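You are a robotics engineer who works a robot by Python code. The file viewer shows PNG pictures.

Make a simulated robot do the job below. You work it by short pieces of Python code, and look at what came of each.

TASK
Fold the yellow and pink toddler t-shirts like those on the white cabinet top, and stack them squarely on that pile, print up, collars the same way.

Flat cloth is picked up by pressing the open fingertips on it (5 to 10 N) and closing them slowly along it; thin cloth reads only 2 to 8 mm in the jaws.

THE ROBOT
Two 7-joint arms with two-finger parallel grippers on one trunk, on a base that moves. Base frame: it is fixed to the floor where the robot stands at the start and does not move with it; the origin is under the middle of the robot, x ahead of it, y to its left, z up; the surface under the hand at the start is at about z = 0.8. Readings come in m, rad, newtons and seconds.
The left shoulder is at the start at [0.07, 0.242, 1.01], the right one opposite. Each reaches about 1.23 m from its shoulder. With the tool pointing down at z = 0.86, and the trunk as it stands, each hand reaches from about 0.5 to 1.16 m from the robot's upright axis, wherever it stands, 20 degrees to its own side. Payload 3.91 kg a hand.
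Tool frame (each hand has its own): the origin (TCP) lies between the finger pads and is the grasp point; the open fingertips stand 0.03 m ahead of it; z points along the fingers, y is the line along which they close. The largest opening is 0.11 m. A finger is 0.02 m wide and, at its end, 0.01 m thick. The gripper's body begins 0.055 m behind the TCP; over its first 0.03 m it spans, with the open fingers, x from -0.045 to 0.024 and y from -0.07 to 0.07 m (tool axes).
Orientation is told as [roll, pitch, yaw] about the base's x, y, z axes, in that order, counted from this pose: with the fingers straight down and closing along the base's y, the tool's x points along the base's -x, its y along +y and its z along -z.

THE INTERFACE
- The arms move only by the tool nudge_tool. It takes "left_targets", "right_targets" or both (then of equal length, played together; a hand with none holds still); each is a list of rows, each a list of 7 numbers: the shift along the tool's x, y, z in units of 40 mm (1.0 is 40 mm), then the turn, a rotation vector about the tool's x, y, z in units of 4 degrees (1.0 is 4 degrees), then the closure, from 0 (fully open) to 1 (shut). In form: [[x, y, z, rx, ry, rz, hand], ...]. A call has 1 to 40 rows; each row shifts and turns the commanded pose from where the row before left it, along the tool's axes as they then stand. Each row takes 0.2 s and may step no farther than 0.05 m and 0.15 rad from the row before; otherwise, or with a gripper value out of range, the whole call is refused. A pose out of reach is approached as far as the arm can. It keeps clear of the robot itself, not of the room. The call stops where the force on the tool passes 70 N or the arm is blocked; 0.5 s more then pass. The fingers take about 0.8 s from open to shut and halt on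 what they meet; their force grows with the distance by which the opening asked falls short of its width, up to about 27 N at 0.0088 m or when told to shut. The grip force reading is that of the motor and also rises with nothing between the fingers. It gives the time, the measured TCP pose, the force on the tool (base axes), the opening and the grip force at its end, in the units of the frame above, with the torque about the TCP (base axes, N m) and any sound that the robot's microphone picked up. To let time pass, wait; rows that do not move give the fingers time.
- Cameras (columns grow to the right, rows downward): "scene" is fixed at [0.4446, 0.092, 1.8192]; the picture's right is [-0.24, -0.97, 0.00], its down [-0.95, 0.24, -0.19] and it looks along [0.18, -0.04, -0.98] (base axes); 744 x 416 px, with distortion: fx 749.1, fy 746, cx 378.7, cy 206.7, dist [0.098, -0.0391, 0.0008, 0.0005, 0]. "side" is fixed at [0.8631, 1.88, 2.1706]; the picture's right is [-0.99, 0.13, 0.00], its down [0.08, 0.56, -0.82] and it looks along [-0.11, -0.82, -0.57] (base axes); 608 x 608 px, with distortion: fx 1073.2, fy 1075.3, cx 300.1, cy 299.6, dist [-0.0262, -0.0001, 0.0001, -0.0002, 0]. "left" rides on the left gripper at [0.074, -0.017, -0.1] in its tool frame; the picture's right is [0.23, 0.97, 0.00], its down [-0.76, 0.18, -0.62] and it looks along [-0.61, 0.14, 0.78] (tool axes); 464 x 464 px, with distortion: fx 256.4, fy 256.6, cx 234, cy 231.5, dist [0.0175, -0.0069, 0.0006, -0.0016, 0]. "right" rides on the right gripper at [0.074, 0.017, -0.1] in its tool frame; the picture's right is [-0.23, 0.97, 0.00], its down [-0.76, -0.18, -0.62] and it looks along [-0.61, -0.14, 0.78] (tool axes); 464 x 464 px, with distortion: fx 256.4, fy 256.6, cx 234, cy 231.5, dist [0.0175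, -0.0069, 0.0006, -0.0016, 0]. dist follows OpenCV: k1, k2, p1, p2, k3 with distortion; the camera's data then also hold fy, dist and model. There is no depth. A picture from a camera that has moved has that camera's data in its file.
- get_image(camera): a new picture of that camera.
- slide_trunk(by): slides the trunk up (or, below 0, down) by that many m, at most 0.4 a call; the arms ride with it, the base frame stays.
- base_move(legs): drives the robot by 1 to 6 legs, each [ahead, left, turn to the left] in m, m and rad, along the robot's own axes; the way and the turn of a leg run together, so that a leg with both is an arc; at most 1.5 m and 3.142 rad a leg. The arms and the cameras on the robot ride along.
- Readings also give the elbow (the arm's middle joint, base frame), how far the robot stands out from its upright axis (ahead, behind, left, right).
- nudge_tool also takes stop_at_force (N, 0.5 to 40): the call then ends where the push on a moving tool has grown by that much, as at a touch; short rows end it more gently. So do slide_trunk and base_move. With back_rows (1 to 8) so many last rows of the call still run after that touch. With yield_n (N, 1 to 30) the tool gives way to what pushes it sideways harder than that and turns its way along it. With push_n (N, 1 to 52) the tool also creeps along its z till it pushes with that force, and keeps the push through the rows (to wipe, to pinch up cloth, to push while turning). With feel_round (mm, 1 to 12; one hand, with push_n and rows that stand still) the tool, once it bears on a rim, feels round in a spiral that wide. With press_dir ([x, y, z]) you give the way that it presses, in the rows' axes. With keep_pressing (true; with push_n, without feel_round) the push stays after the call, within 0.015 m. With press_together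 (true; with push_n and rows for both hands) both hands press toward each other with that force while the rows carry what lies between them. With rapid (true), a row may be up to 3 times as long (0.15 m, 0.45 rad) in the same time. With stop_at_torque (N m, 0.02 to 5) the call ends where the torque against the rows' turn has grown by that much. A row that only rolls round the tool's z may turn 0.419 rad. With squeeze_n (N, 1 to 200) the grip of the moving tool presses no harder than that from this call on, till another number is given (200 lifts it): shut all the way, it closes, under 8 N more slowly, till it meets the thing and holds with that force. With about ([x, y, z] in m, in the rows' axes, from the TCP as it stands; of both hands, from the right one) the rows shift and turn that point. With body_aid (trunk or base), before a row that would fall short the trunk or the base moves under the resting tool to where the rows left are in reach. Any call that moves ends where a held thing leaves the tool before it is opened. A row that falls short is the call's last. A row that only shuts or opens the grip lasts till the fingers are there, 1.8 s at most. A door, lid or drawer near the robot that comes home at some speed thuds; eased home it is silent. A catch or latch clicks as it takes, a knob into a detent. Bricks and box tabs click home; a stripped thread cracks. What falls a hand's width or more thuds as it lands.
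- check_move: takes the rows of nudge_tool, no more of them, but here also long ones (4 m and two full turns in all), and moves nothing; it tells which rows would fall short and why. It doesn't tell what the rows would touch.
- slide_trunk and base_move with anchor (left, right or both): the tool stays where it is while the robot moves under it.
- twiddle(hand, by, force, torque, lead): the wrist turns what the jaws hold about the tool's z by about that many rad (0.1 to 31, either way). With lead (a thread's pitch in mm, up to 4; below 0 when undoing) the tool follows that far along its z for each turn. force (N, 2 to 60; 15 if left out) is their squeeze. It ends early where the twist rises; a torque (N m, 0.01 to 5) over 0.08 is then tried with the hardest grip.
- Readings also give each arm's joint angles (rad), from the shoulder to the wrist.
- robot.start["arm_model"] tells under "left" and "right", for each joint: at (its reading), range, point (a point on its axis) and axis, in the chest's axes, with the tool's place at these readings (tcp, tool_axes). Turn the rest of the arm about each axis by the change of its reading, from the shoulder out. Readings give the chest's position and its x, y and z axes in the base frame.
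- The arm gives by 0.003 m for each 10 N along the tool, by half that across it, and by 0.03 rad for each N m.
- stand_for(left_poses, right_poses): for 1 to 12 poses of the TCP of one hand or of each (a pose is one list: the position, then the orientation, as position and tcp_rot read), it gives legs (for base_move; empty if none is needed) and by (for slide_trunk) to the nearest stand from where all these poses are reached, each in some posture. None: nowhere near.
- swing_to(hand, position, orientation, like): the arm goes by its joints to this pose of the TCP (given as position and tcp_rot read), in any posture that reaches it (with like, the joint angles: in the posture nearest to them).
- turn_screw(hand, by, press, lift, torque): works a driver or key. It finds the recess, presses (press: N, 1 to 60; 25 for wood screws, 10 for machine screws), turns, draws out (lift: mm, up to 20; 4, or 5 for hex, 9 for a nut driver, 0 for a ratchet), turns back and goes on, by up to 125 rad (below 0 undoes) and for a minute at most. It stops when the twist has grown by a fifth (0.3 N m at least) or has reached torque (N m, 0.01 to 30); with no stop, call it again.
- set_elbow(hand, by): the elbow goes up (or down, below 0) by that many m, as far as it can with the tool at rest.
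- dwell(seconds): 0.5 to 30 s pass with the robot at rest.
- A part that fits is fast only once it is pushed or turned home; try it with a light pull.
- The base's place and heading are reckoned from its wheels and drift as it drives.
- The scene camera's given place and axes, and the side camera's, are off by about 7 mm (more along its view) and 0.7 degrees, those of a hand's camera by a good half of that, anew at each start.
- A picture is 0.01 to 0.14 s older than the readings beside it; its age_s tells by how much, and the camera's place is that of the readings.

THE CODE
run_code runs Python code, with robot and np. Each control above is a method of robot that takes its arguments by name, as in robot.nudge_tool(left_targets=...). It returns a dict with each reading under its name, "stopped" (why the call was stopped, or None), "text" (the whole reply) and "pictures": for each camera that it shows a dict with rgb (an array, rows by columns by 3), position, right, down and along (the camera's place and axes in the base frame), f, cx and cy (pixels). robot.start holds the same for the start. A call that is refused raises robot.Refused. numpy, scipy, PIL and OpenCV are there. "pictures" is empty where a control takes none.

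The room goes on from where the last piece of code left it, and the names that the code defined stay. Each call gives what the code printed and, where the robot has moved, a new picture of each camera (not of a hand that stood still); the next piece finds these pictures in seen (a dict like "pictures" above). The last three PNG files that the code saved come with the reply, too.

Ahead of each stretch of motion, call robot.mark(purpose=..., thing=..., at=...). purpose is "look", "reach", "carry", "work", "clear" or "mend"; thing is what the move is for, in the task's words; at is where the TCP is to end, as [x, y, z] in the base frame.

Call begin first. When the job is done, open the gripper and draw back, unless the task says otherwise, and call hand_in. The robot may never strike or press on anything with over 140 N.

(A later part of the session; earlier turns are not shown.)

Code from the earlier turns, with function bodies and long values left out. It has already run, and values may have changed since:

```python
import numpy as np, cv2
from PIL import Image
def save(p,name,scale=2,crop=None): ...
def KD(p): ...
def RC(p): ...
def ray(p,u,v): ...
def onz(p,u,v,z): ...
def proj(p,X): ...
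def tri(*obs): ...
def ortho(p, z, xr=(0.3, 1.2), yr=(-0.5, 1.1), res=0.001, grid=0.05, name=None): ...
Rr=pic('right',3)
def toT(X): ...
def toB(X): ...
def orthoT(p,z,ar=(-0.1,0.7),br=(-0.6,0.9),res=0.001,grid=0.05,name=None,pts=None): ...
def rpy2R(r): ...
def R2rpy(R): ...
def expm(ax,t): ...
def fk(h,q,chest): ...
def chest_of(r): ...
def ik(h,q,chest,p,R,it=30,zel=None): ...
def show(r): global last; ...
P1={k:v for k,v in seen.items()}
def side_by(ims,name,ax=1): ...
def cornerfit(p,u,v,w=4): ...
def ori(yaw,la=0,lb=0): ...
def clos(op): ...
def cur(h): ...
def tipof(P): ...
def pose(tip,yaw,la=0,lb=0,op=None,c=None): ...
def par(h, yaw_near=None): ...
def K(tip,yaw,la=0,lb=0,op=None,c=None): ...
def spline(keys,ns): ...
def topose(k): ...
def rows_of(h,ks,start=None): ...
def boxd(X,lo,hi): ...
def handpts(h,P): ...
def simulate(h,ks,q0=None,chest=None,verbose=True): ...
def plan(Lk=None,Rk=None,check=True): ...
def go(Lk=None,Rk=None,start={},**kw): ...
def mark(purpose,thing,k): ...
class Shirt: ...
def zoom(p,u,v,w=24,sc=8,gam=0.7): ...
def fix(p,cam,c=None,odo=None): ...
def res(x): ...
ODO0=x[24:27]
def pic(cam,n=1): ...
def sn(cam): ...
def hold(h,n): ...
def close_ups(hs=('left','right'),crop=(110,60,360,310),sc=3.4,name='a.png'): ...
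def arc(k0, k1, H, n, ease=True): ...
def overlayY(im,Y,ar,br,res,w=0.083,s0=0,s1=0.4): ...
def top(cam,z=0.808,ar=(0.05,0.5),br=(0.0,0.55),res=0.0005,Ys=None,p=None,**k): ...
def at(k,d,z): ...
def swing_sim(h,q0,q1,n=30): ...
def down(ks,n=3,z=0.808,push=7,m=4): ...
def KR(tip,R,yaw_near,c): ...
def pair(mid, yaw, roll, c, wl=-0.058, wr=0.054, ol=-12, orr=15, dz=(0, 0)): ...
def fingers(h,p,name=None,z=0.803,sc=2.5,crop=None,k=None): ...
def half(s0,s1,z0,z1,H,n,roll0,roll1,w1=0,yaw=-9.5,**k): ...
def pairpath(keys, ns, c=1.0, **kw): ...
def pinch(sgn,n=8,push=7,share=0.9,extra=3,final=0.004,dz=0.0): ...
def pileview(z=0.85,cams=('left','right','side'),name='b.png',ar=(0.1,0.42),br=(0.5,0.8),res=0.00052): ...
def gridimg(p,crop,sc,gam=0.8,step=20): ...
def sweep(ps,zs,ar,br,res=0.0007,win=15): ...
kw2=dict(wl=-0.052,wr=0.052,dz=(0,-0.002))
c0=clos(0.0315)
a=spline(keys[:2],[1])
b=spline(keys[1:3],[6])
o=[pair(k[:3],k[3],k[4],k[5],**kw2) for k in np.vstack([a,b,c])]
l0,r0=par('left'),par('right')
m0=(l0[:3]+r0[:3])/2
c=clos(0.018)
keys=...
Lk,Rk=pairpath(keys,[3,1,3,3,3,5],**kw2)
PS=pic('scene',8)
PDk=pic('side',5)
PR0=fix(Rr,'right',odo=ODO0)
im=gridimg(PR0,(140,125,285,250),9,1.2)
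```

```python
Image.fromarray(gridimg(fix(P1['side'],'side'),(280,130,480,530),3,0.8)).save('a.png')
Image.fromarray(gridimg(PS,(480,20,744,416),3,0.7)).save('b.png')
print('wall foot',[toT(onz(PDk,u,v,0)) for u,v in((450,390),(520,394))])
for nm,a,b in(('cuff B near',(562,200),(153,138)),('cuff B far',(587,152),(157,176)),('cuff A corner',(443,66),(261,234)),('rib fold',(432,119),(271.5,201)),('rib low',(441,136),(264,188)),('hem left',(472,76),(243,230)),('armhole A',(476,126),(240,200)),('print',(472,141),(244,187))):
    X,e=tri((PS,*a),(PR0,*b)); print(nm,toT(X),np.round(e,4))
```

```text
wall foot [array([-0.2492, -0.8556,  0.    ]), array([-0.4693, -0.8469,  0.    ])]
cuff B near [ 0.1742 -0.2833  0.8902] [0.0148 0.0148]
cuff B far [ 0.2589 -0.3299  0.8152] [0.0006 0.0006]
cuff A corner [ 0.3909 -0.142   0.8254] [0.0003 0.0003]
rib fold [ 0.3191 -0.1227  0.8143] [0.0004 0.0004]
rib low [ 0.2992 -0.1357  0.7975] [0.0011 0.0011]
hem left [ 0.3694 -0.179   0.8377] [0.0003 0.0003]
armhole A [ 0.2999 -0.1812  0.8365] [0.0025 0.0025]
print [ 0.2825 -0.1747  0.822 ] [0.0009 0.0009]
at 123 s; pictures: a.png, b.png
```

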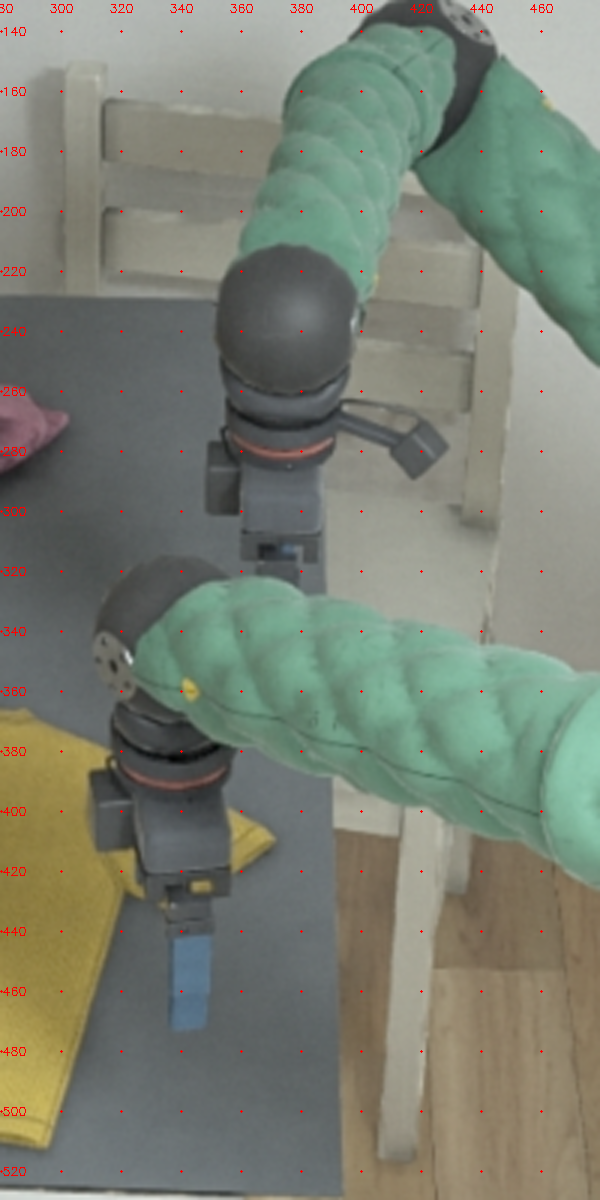

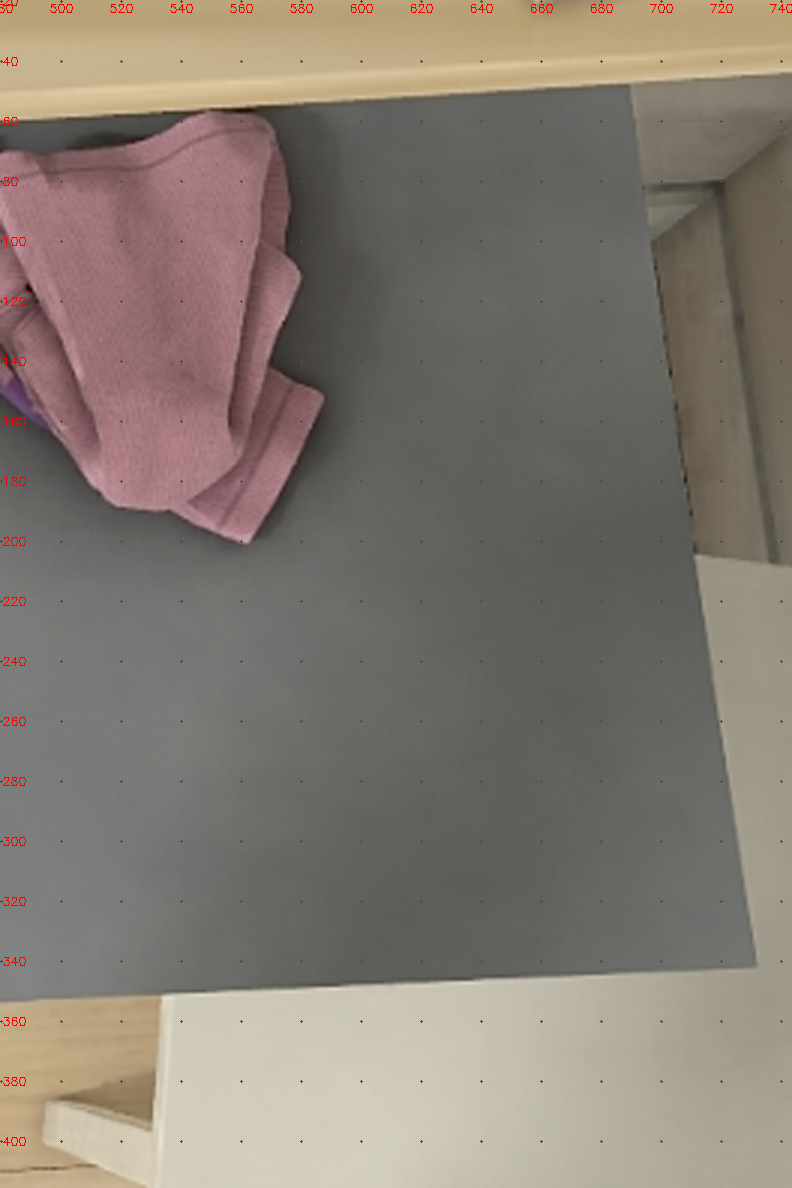

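```python
print('rear foot',toT(onz(PDk,432,427,0)))
def room(h,ks):
    o=simulate(h,ks,verbose=False)
    ch_=min((boxd(x[1],[-0.19,-0.78,0],[0.26,-0.62,0.92])-x[2]).min() for x in o); wl_=min((x[1][:,1]+0.85-x[2]).min() for x in o)
    print(h,'chair %.3f wall %.3f'%(ch_,wl_))
l0,r0=par('left'),par('right')
kl=K((0.315,-0.075,0.875),-105,-18,18,op=0.04); kr=K((0.205,-0.315,0.885),-30,0,0,op=0.04)
Lk=spline([l0,K((0.2,0.25,0.93),-100,-18,15,op=0.04),kl],[12,12]); Rk=spline([r0,K((0.18,0.05,0.935),-65,-8,-8,op=0.04),kr],[13,11])
plan(Lk,Rk); room('right',Rk)
```

```text
rear foot [-0.1832 -0.6758  0.    ]
left 24 rows; max step 0.035 m 0.009 rad
left shelf 0.046 (row 21) table 0.125 ikerr 0.0000 q [ 1.9  -0.06 -1.64  1.26  1.68 -1.21 -0.48] elbow [0.09 0.47 1.05]
right 24 rows; max step 0.039 m 0.067 rad
right shelf 0.036 (row 21) table 0.163 ikerr 0.0000 q [ 2.    1.28 -1.67  1.65 -1.42  1.86 -2.24] elbow [-0.25 -0.46  0.96]
hand-hand 0.030 (row 0)
every row is in reach
right chair 0.117 wall 0.332
at 123 s; pictures: scene, side
```

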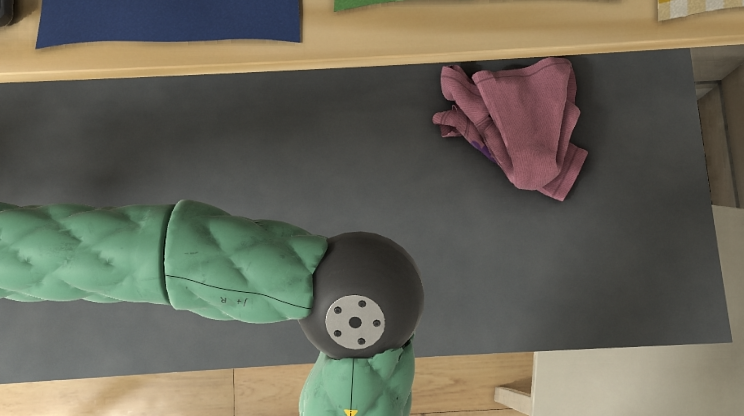

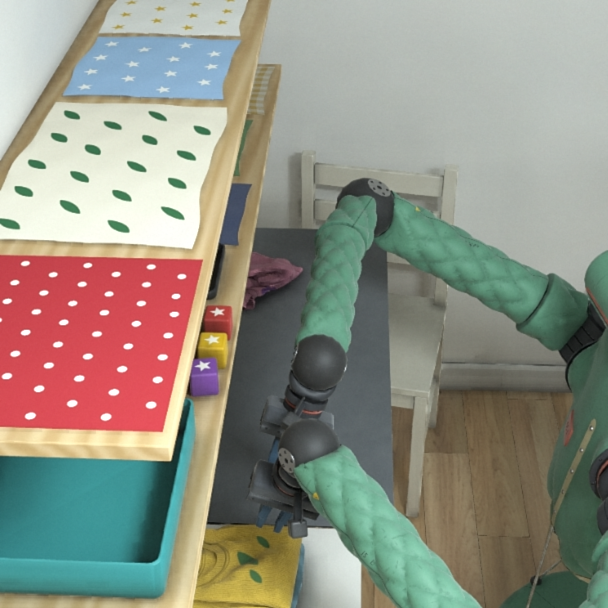

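```python
mark('reach','pink t-shirt',kr)
r=go(Lk,Rk)
pl,pr=pic('left',4),pic('right',4); PLa,PRa=pl,pr
Image.fromarray(gridimg(pl,(80,60,400,300),4.5,0.7)).save('a.png'); Image.fromarray(gridimg(pr,(130,60,464,300),4.5,0.9)).save('b.png')
```

```text
t 129.2 stopped None
left T [ 0.3043 -0.068   0.9008] rpyT [  22.3  -12.4 -107.5] F [-0.2, 0.1, 0.4] open 0.0379 gf 0.0 
    q [1.922, -0.045, -1.648, 1.292, 1.686, -1.197, -0.459] elb [0.084  0.4727 1.063 ]
right T [ 0.2068 -0.3153  0.9138] rpyT [  0.1   0.2 -29.8] F [-0.2, -0.1, -0.1] open 0.0391 gf 0.0 
    q [1.998, 1.281, -1.658, 1.663, -1.422, 1.876, -2.229] elb [-0.2549 -0.457   0.956 ]
  | left joints allow a turn about the tool's z of: [2.443, -3.491]
  | right joints allow a turn about the tool's z of: [5.236, -0.698]
left now [   0.3134   -0.0771    0.8737 -105.0941  -17.8721   17.9633    0.6364] miss [-0.0016 -0.0021 -0.0013 -0.0941  0.1279 -0.0367]
right now [  0.2067  -0.3152   0.8838 -29.8483   0.0921  -0.1849   0.6364] miss [ 0.0017 -0.0002 -0.0012  0.1517  0.0921 -0.1849]
at 129 s; pictures: scene, right, left, side, a.png, b.png
```

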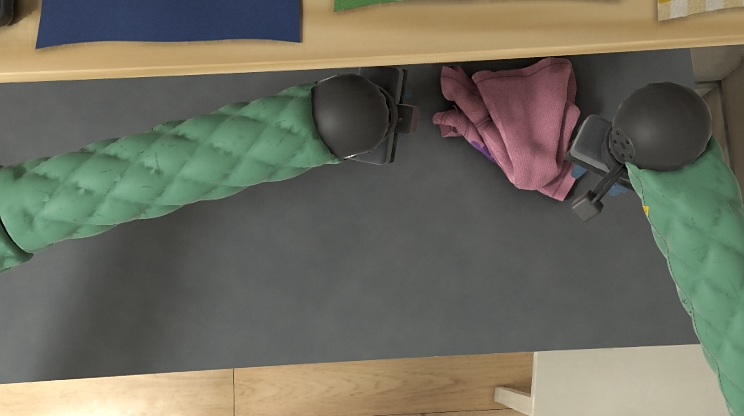

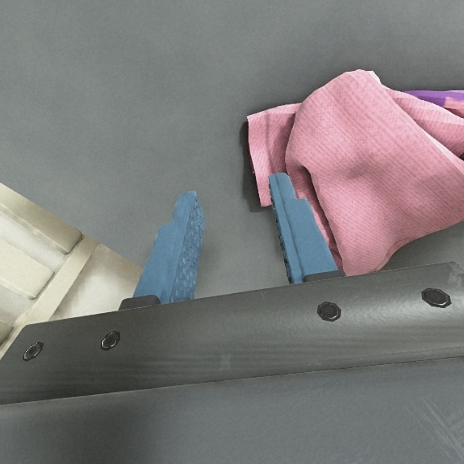

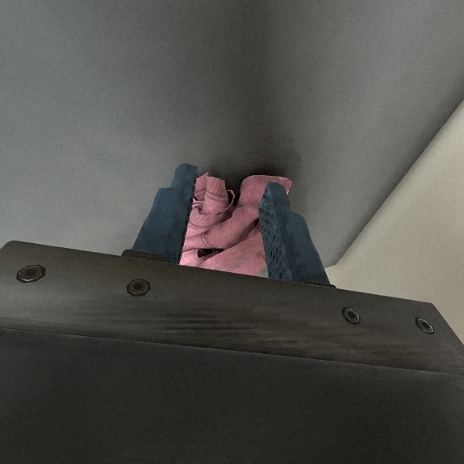

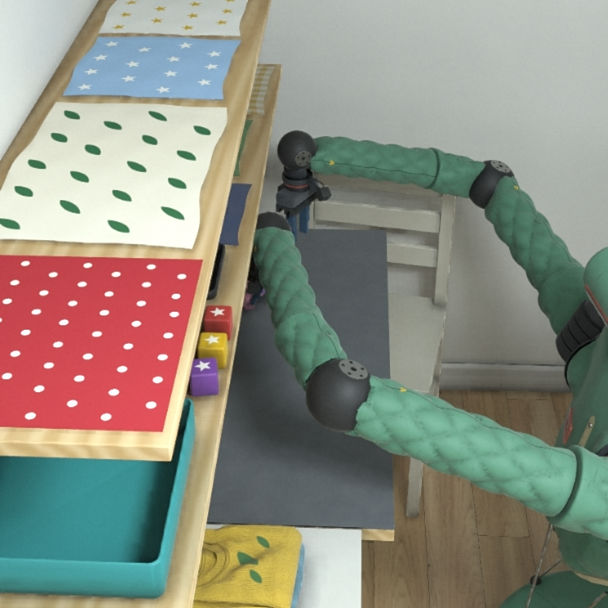

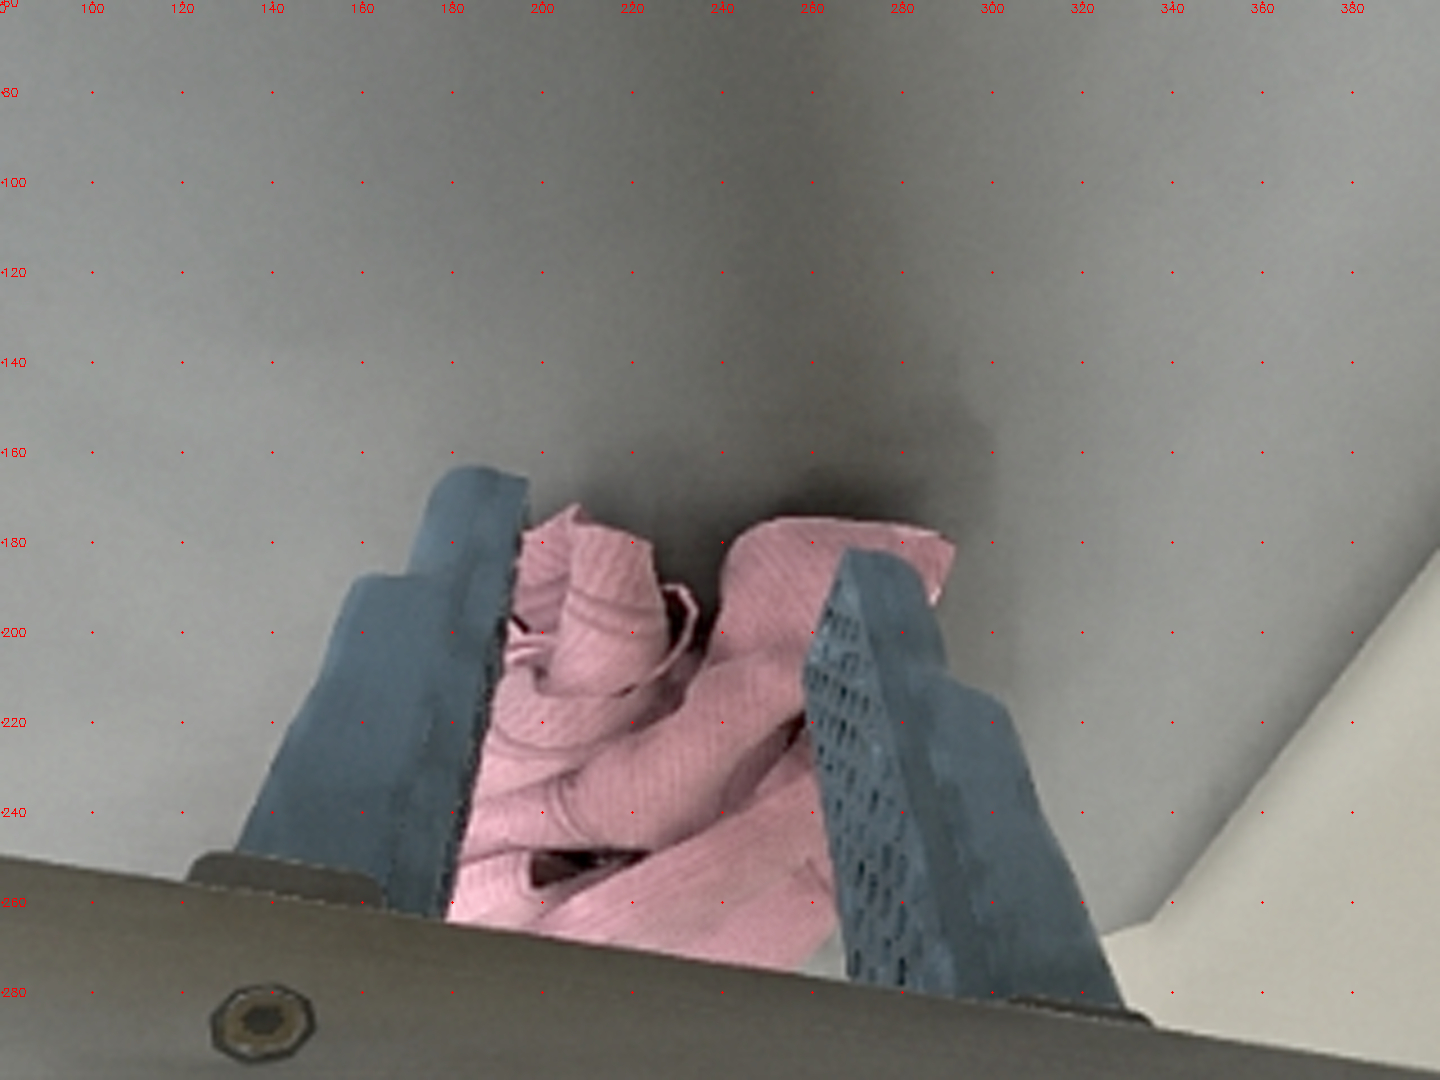

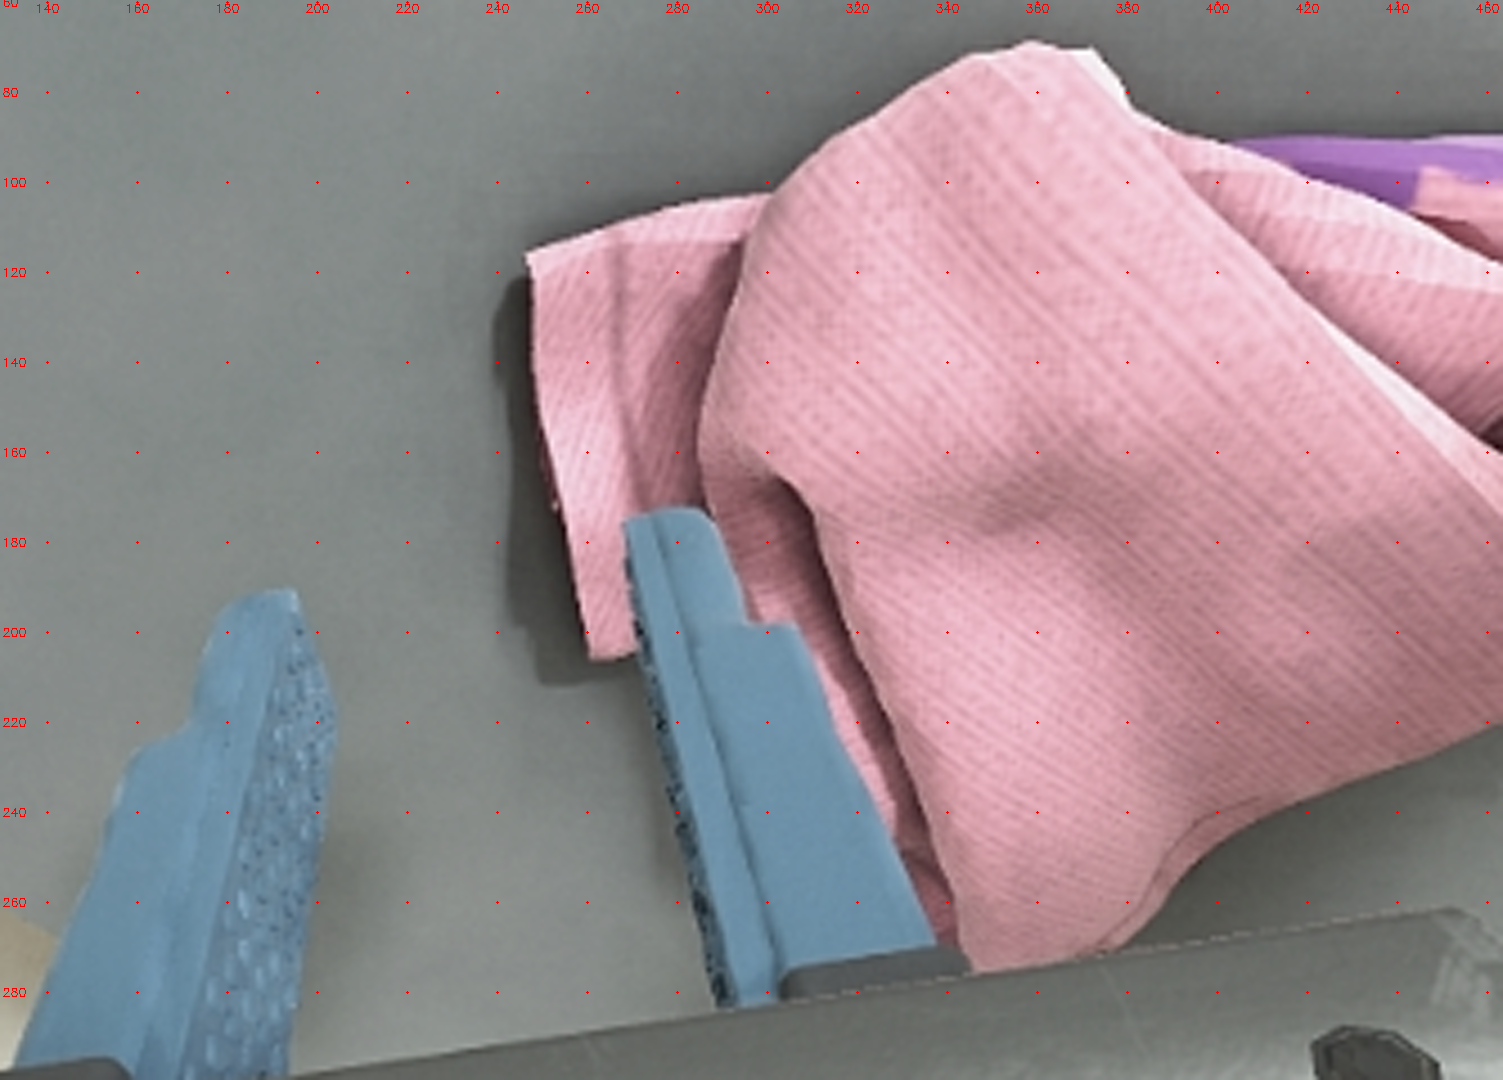

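```python
for nm,a,b in(('A tip',(291.5,181),(443,66)),('A top fold',(243,180),(446,97)),('A crease',(240,207),(452,96)),('A seam',(205,238),(478,124)),('neck B',(207.5,172),(441,136)),('rib',(215,178),(432,119)),('A low layer',(287,194),(457,65))):
    X,e=tri((pl,*a),(PS,*b)); print(nm,toT(X),np.round(e,4))
for nm,a,b in(('B tip',(247,116),(562,200)),('B low',(261,206),(587,152)),('B top edge',(301,102.5),(535,189))):
    X,e=tri((pr,*a),(PS,*b)); print(nm,toT(X),np.round(e,4))
side_by([orthoT(PS,0.82,(0.15,0.42),(-0.36,-0.09),0.0004,0.02),orthoT(pl,0.82,(0.15,0.42),(-0.30,-0.09),0.0004,0.02),orthoT(pr,0.812,(0.15,0.42),(-0.36,-0.2),0.0004,0.02)],'a.png')
```

```text
A tip [ 0.391  -0.1416  0.8252] [0.0001 0.0001]
A top fold [ 0.3503 -0.1447  0.8079] [0.0013 0.0013]
A crease [ 0.3401 -0.1499  0.8348] [0.0032 0.0032]
A seam [ 0.3012 -0.1817  0.8364] [0.0001 0.0001]
neck B [ 0.3093 -0.1363  0.7924] [0.0091 0.0091]
rib [ 0.3182 -0.122   0.8189] [0.0008 0.0008]
A low layer [ 0.3914 -0.1613  0.8239] [0.0002 0.0002]
B tip [ 0.1952 -0.2905  0.8096] [0.0001 0.0001]
B low [ 0.2585 -0.3292  0.8172] [0.0005 0.0005]
B top edge [ 0.2134 -0.256   0.8104] [0.001 0.001]
at 129 s; pictures: a.png
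```

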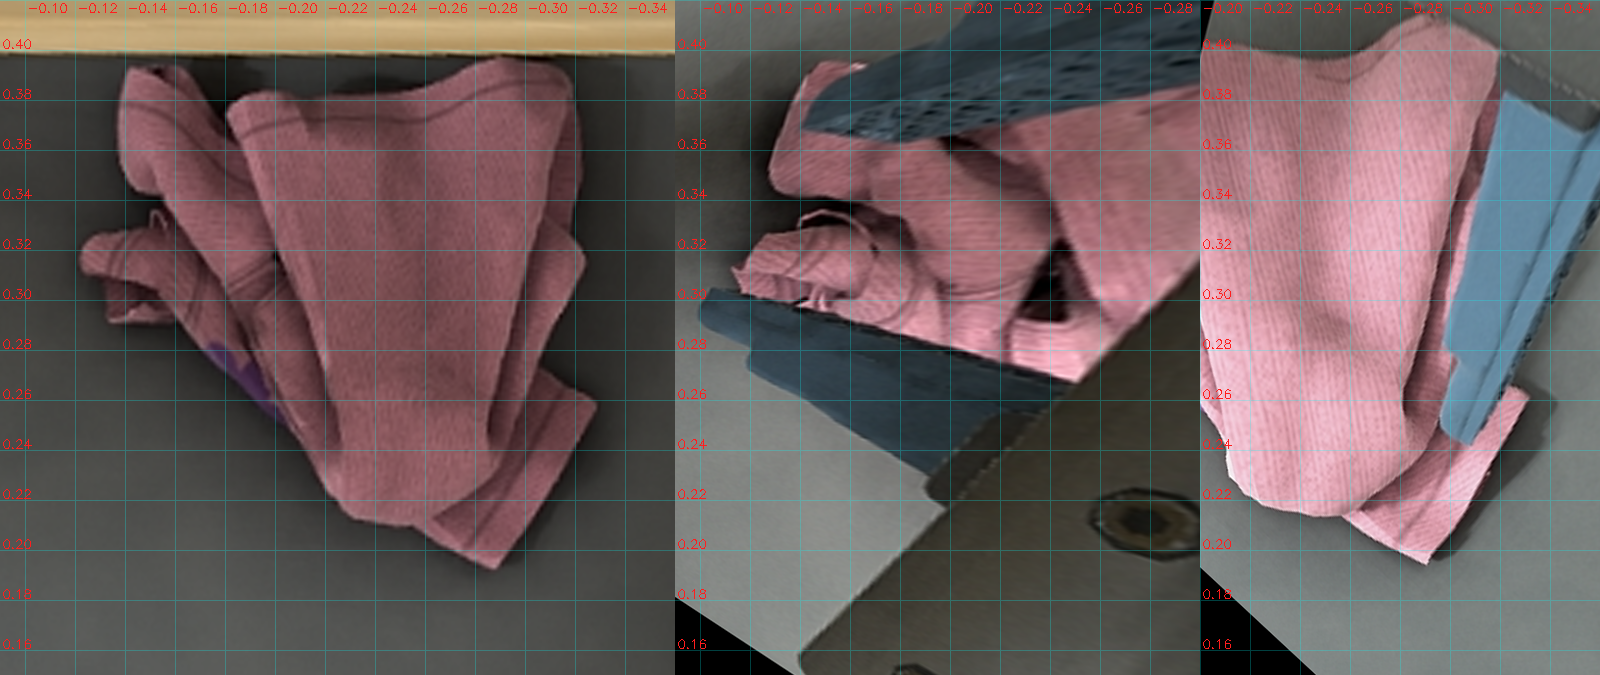

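```python
nB=np.array([0.52,0.854]); cB=np.array([0.854,-0.52])
gB=np.array([0.195,-0.2905])+0.017*cB+0.0085*nB
kr=K((*gB,0.828),-31.3,-12*nB[0],-12*nB[1],op=0.029)
kl=K((0.377,-0.141,0.846),-92,-6,21,op=0.04)
Lk=spline([par('left'),kl],[6]);Rk=spline([par('right'),kr],[6])
plan(Lk,Rk,check=True)
r=go(Lk,Rk)
pl,pr=pic('left',3),pic('right',3)
kl2=K((0.377,-0.150,0.812),-92,-6,21,op=0.04); kr2=kr.copy(); kr2[2]=0.806
side_by([fingers('left',pl,crop=(100,80,360,300),sc=3.3,k=kl2),fingers('right',pr,crop=(100,80,360,300),sc=3.3,k=kr2)],'a.png')
```

```text
left 6 rows; max step 0.016 m 0.057 rad
left shelf 0.058 (row 0) table 0.107 ikerr 0.0000 q [ 1.8  -0.26 -1.58  0.78  1.86 -1.3  -0.56] elbow [0.08 0.35 0.99]
right 6 rows; max step 0.010 m 0.035 rad
right shelf 0.047 (row 0) table 0.096 ikerr 0.0000 q [ 1.91  1.34 -1.66  1.71 -1.34  1.63 -2.2 ] elbow [-0.27 -0.47  0.92]
hand-hand 0.140 (row 5)
every row is in reach
t 131.5 stopped None
left T [ 0.3742 -0.1301  0.8728] rpyT [  6.8 -20.9 -93.2] F [-0.2, 0.1, 0.3] open 0.0379 gf 0.0 
    q [1.801, -0.25, -1.574, 0.808, 1.859, -1.297, -0.538] elb [0.0781 0.3637 0.998 ]
right T [ 0.2093 -0.2981  0.8572] rpyT [ 11.9  -0.1 -31.5] F [0.0, 0.2, 0.4] open 0.0293 gf 0.0 
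    q [1.904, 1.354, -1.635, 1.73, -1.346, 1.642, -2.196] elb [-0.283  -0.4695  0.928 ]
  | left joints allow a turn about the tool's z of: [2.443, -3.665]
  | right joints allow a turn about the tool's z of: [5.236, -0.698]
left now [  0.3772  -0.1409   0.845  -91.9002  -5.8135  21.165    0.6364] miss [ 0.0002  0.0001 -0.001   0.0998  0.1865  0.165 ]
right now [  0.2125  -0.2929   0.8278 -31.4404  -6.3148 -10.1076   0.7364] miss [-0.0014 -0.0008 -0.0002 -0.1404 -0.0748  0.1404]
at 132 s; pictures: scene, right, left, side, a.png
```

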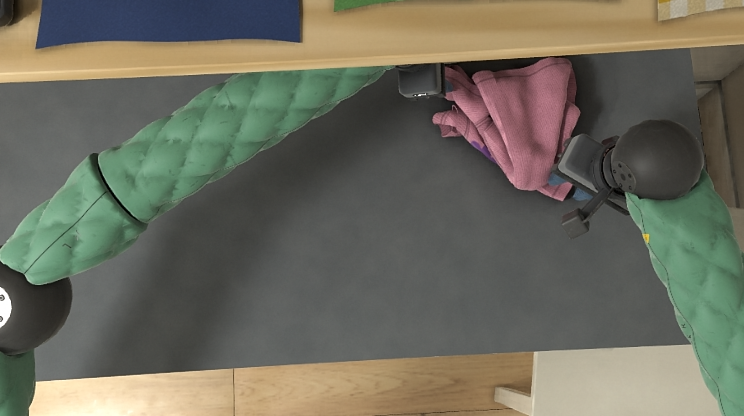

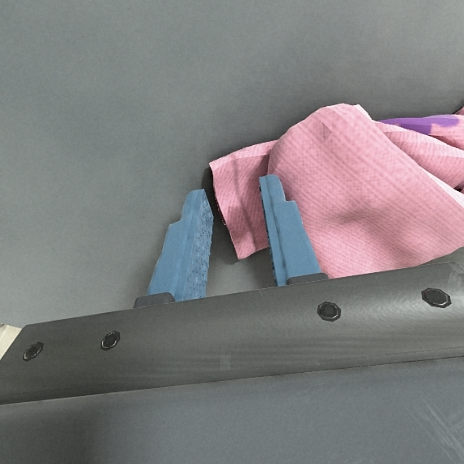

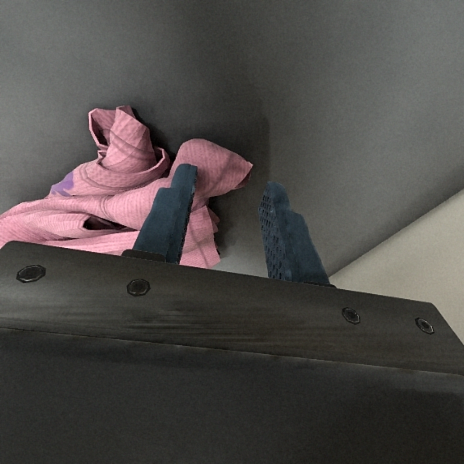

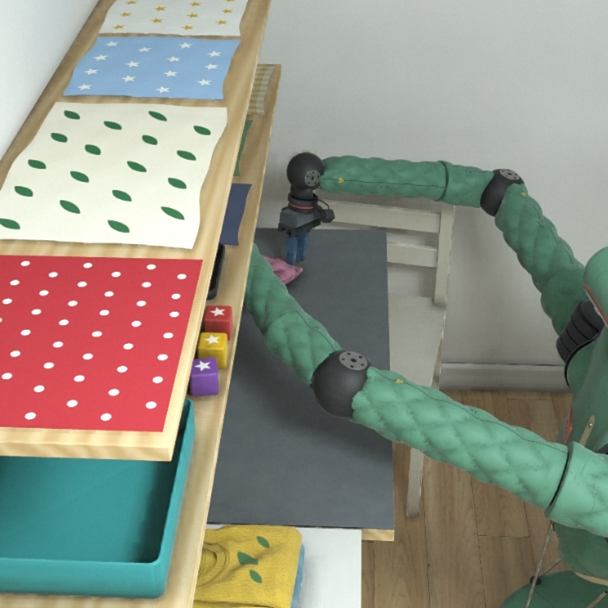

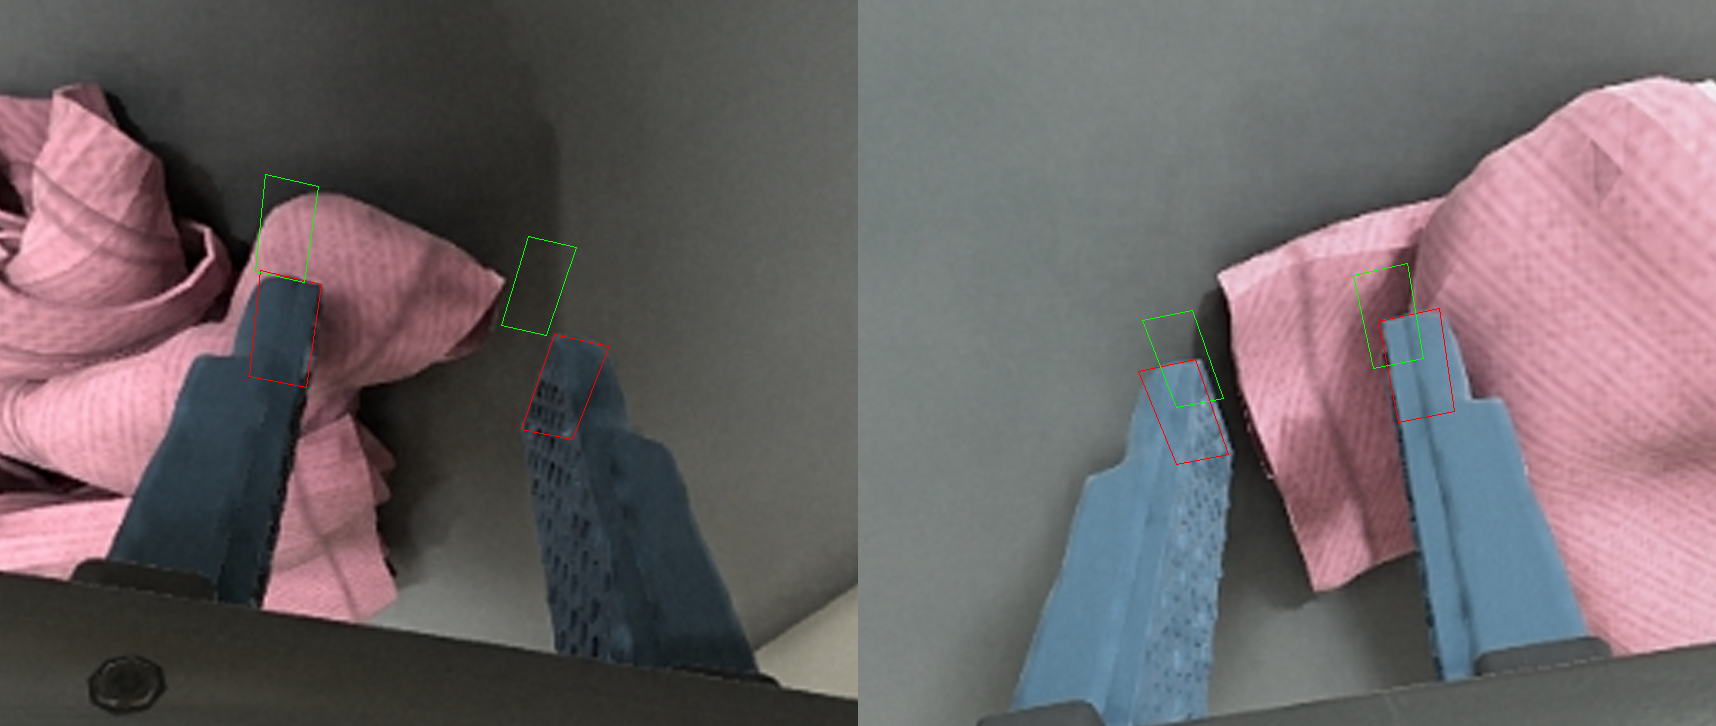

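```python
kl=K((0.379,-0.152,0.812),-92,-6,21,op=0.04); kr2=kr.copy(); kr2[:2]-=0.002*nB
r=down({'left':kl,'right':kr2},n=4,z=0.811,push=6,m=4)
mark('work','pink t-shirt',par('left'))
r=pinch({'left':-1,'right':1},n=7,push=6,share=0.5,final=0.003)
close_ups(crop=(60,40,400,320),sc=2.6)
```

```text
t 132.9 stopped None
left T [ 0.3759 -0.1409  0.8397] rpyT [  7.2 -20.3 -93.3] F [-0.3, 0.3, 0.9] open 0.0379 gf 0.0 
    q [1.766, -0.272, -1.585, 0.791, 1.826, -1.278, -0.539] elb [0.0781 0.3525 0.979 ]
right T [ 0.2095 -0.2986  0.8408] rpyT [ 11.8  -0.2 -31.5] F [-0.2, 0.3, 0.3] open 0.0293 gf 0.0 
    q [1.883, 1.361, -1.639, 1.737, -1.354, 1.62, -2.201] elb [-0.286 -0.47   0.924]
  | left joints allow a turn about the tool's z of: [2.443, -3.665]
  | right joints allow a turn about the tool's z of: [5.236, -0.698]
left now [  0.379   -0.1514   0.8118 -92.0389  -6.1867  20.5678   0.6364] miss [ 0.      0.0006  0.0008 -0.0389 -0.1867 -0.4322]
right now [  0.2128  -0.2934   0.8114 -31.4287  -6.3514  -9.9509   0.7364] miss [-0.0001  0.0004  0.0004 -0.1287 -0.1114  0.2971]
t 134.2 stopped None
left T [ 0.3766 -0.143   0.836 ] rpyT [  7.  -20.3 -93.3] F [-0.1, 1.5, 4.2] open 0.0379 gf 0.2 
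    q [1.759, -0.281, -1.585, 0.777, 1.822, -1.279, -0.546] elb [0.0769 0.3482 0.976 ]
right T [ 0.21   -0.2976  0.8347] rpyT [ 11.9  -0.2 -31.5] F [-0.1, -1.9, 4.0] open 0.0293 gf 0.1 
    q [1.873, 1.363, -1.639, 1.74, -1.358, 1.609, -2.201] elb [-0.286 -0.47   0.922]
  | left joints allow a turn about the tool's z of: [2.443, -3.665]
  | right joints allow a turn about the tool's z of: [5.236, -0.698]
left now [  0.3796  -0.1535   0.8081 -92.0227  -5.9733  20.555    0.6364] miss [ 0.0006 -0.0021 -0.0037  0.0161  0.2134 -0.0127]
right now [  0.2133  -0.2924   0.8053 -31.4285  -6.4111 -10.0487   0.7364] miss [ 0.0006  0.0011 -0.0061  0.0002 -0.0597 -0.0978]
t 141.2 stopped None
left T [ 0.3684 -0.1435  0.834 ] rpyT [  6.8 -20.5 -93.2] F [1.1, 0.5, 4.9] open 0.0031 gf 5.6 
    q [1.754, -0.269, -1.576, 0.812, 1.812, -1.276, -0.524] elb [0.0799 0.3539 0.974 ]
right T [ 0.214  -0.292   0.8319] rpyT [ 12.   -0.1 -31.2] F [-0.5, -1.0, 7.7] open 0.0024 gf 18.1 
    q [1.859, 1.353, -1.632, 1.738, -1.356, 1.602, -2.197] elb [-0.2811 -0.4691  0.922 ]
  | left joints allow a turn about the tool's z of: [2.443, -3.665]
  | right joints allow a turn about the tool's z of: [5.236, -0.698]
left [  0.3714  -0.1541   0.8061 -91.9822  -5.8089  20.772    1.    ]
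right [  0.2173  -0.2867   0.8026 -31.2112  -6.304  -10.1818   1.    ]
at 141 s; pictures: scene, right, left, side, a.png
```

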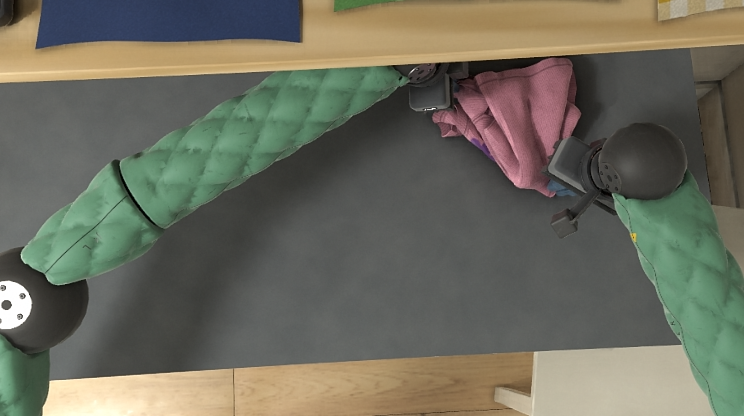

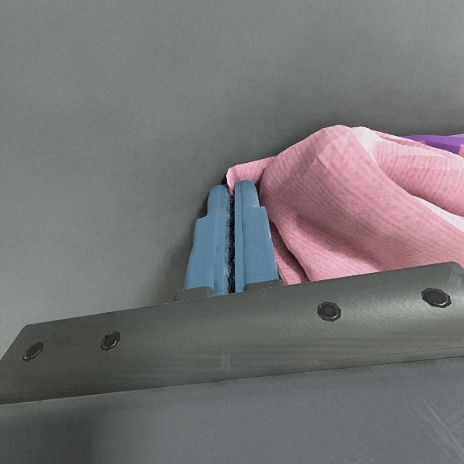

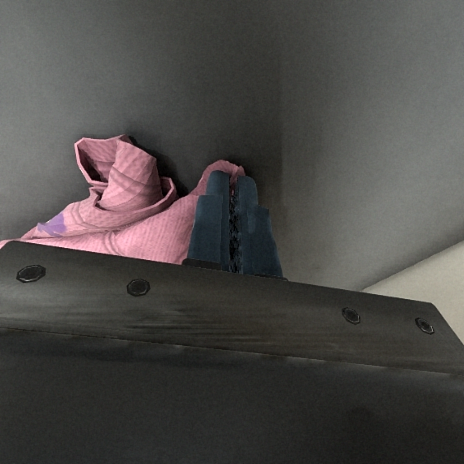

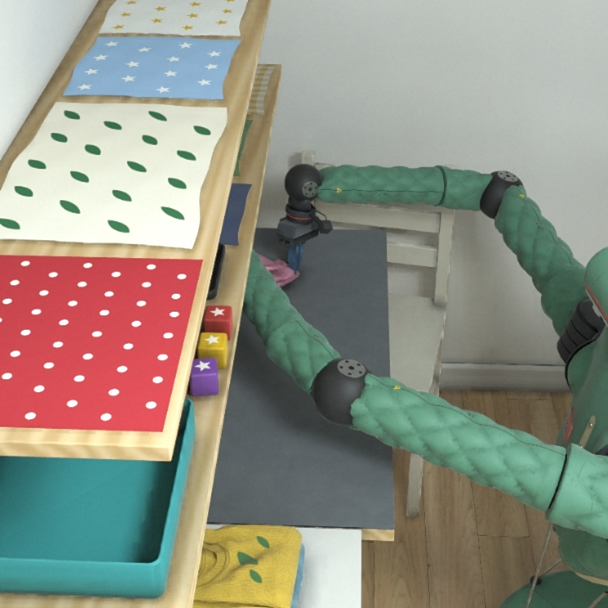

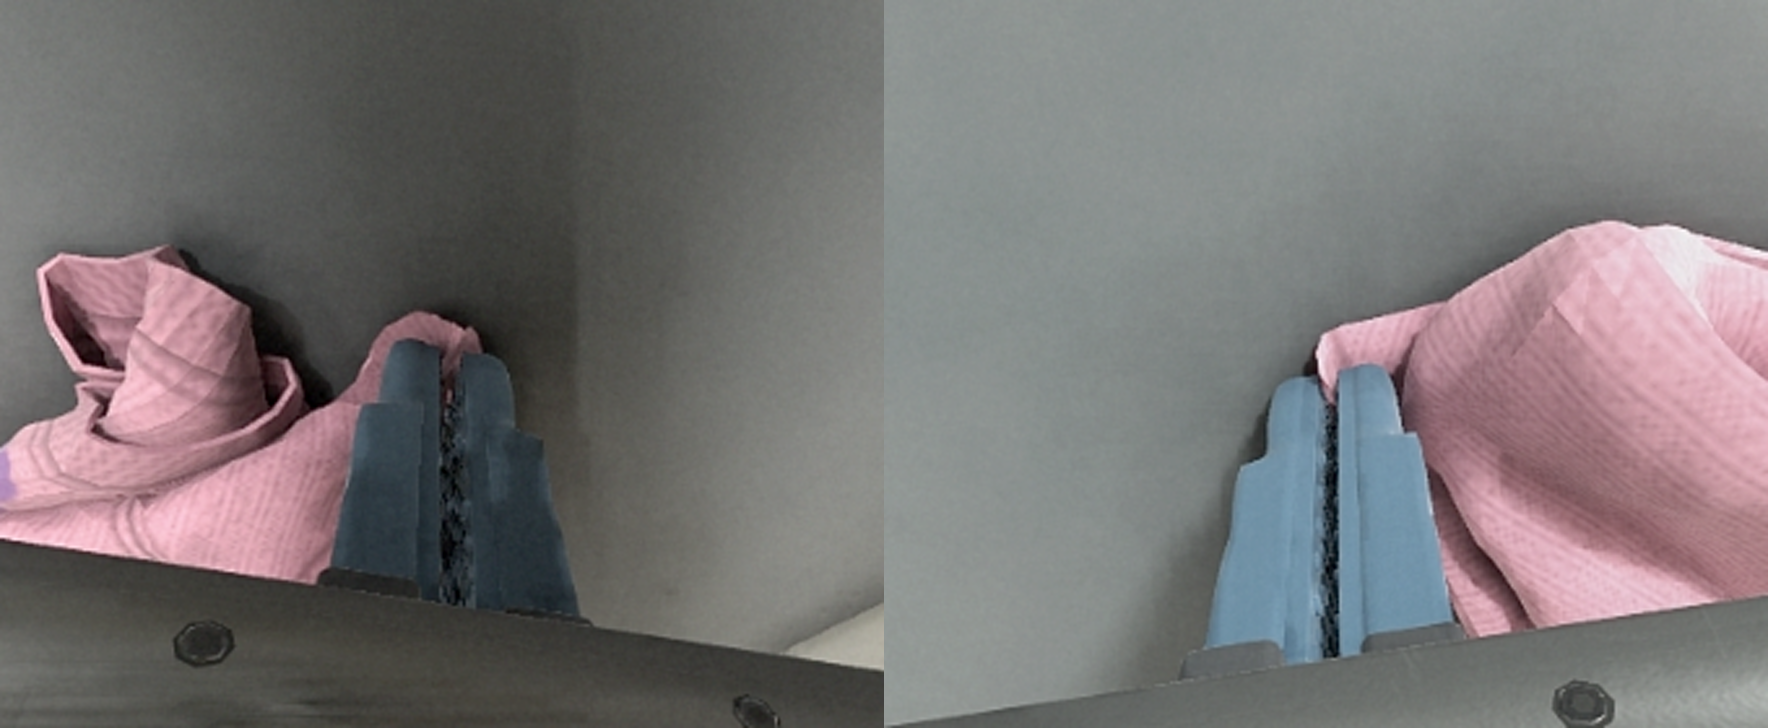

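```python
l0,r0=par('left'),par('right')
Lk=spline([l0,K((0.38,-0.13,0.84),-96,-6,21,c=1),K((0.41,-0.075,0.865),-108,-6,21,c=1)],[5,8])
Rk=spline([r0,K((0.155,-0.275,0.828),-38,-15,-8,c=1),K((0.085,-0.185,0.855),-56,-15,0,c=1)],[5,8])
plan(Lk,Rk,check=False); room('right',Rk)
mark('work','pink t-shirt',Rk[-1])
r=go(Lk,Rk)
save(pic('scene',3),'a.png',4,(330,30,680,350))
close_ups(crop=(0,0,464,330),sc=1.9,name='b.png')
```

```text
left 13 rows; max step 0.009 m 0.033 rad
left shelf 0.058 (row 12) table 0.075 ikerr 0.0001 q [ 1.78 -0.16 -1.53  0.82  1.83 -1.35 -0.88] elbow [0.09 0.4  0.99]
right 13 rows; max step 0.018 m 0.050 rad
right shelf 0.126 (row 0) table 0.075 ikerr 0.0000 q [ 1.96  1.46 -1.56  2.19 -1.48  1.68 -1.43] elbow [-0.34 -0.49  0.91]
hand-hand 0.130 (row 0)
right chair 0.105 wall 0.295
t 145.0 stopped None
left T [ 0.4059 -0.063   0.891 ] rpyT [  12.9  -18.1 -110.1] F [-0.3, 0.0, 0.4] open 0.0031 gf 5.6 
    q [1.787, -0.148, -1.518, 0.864, 1.813, -1.34, -0.855] elb [0.0936 0.4165 0.996 ]
right T [ 0.0776 -0.1831  0.8821] rpyT [ 12.5  -8.  -56.8] F [-0.2, 0.0, -0.4] open 0.0024 gf 17.7 
    q [1.904, 1.47, -1.491, 2.206, -1.478, 1.682, -1.429] elb [-0.3436 -0.4829  0.913 ]
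  | left joints allow a turn about the tool's z of: [2.094, -4.014]
  | right joints allow a turn about the tool's z of: [4.363, -1.571]
left now [   0.409    -0.0738    0.8632 -108.057    -6.1848   21.217     1.    ] miss [-0.001   0.0012 -0.0018 -0.057  -0.1848  0.217 ]
right now [  0.0853  -0.183    0.8531 -55.9552 -14.8078  -0.2474   1.    ] miss [ 0.0003  0.002  -0.0019  0.0448  0.1922 -0.2474]
at 147 s; pictures: scene, right, left, side, a.png, b.png
```

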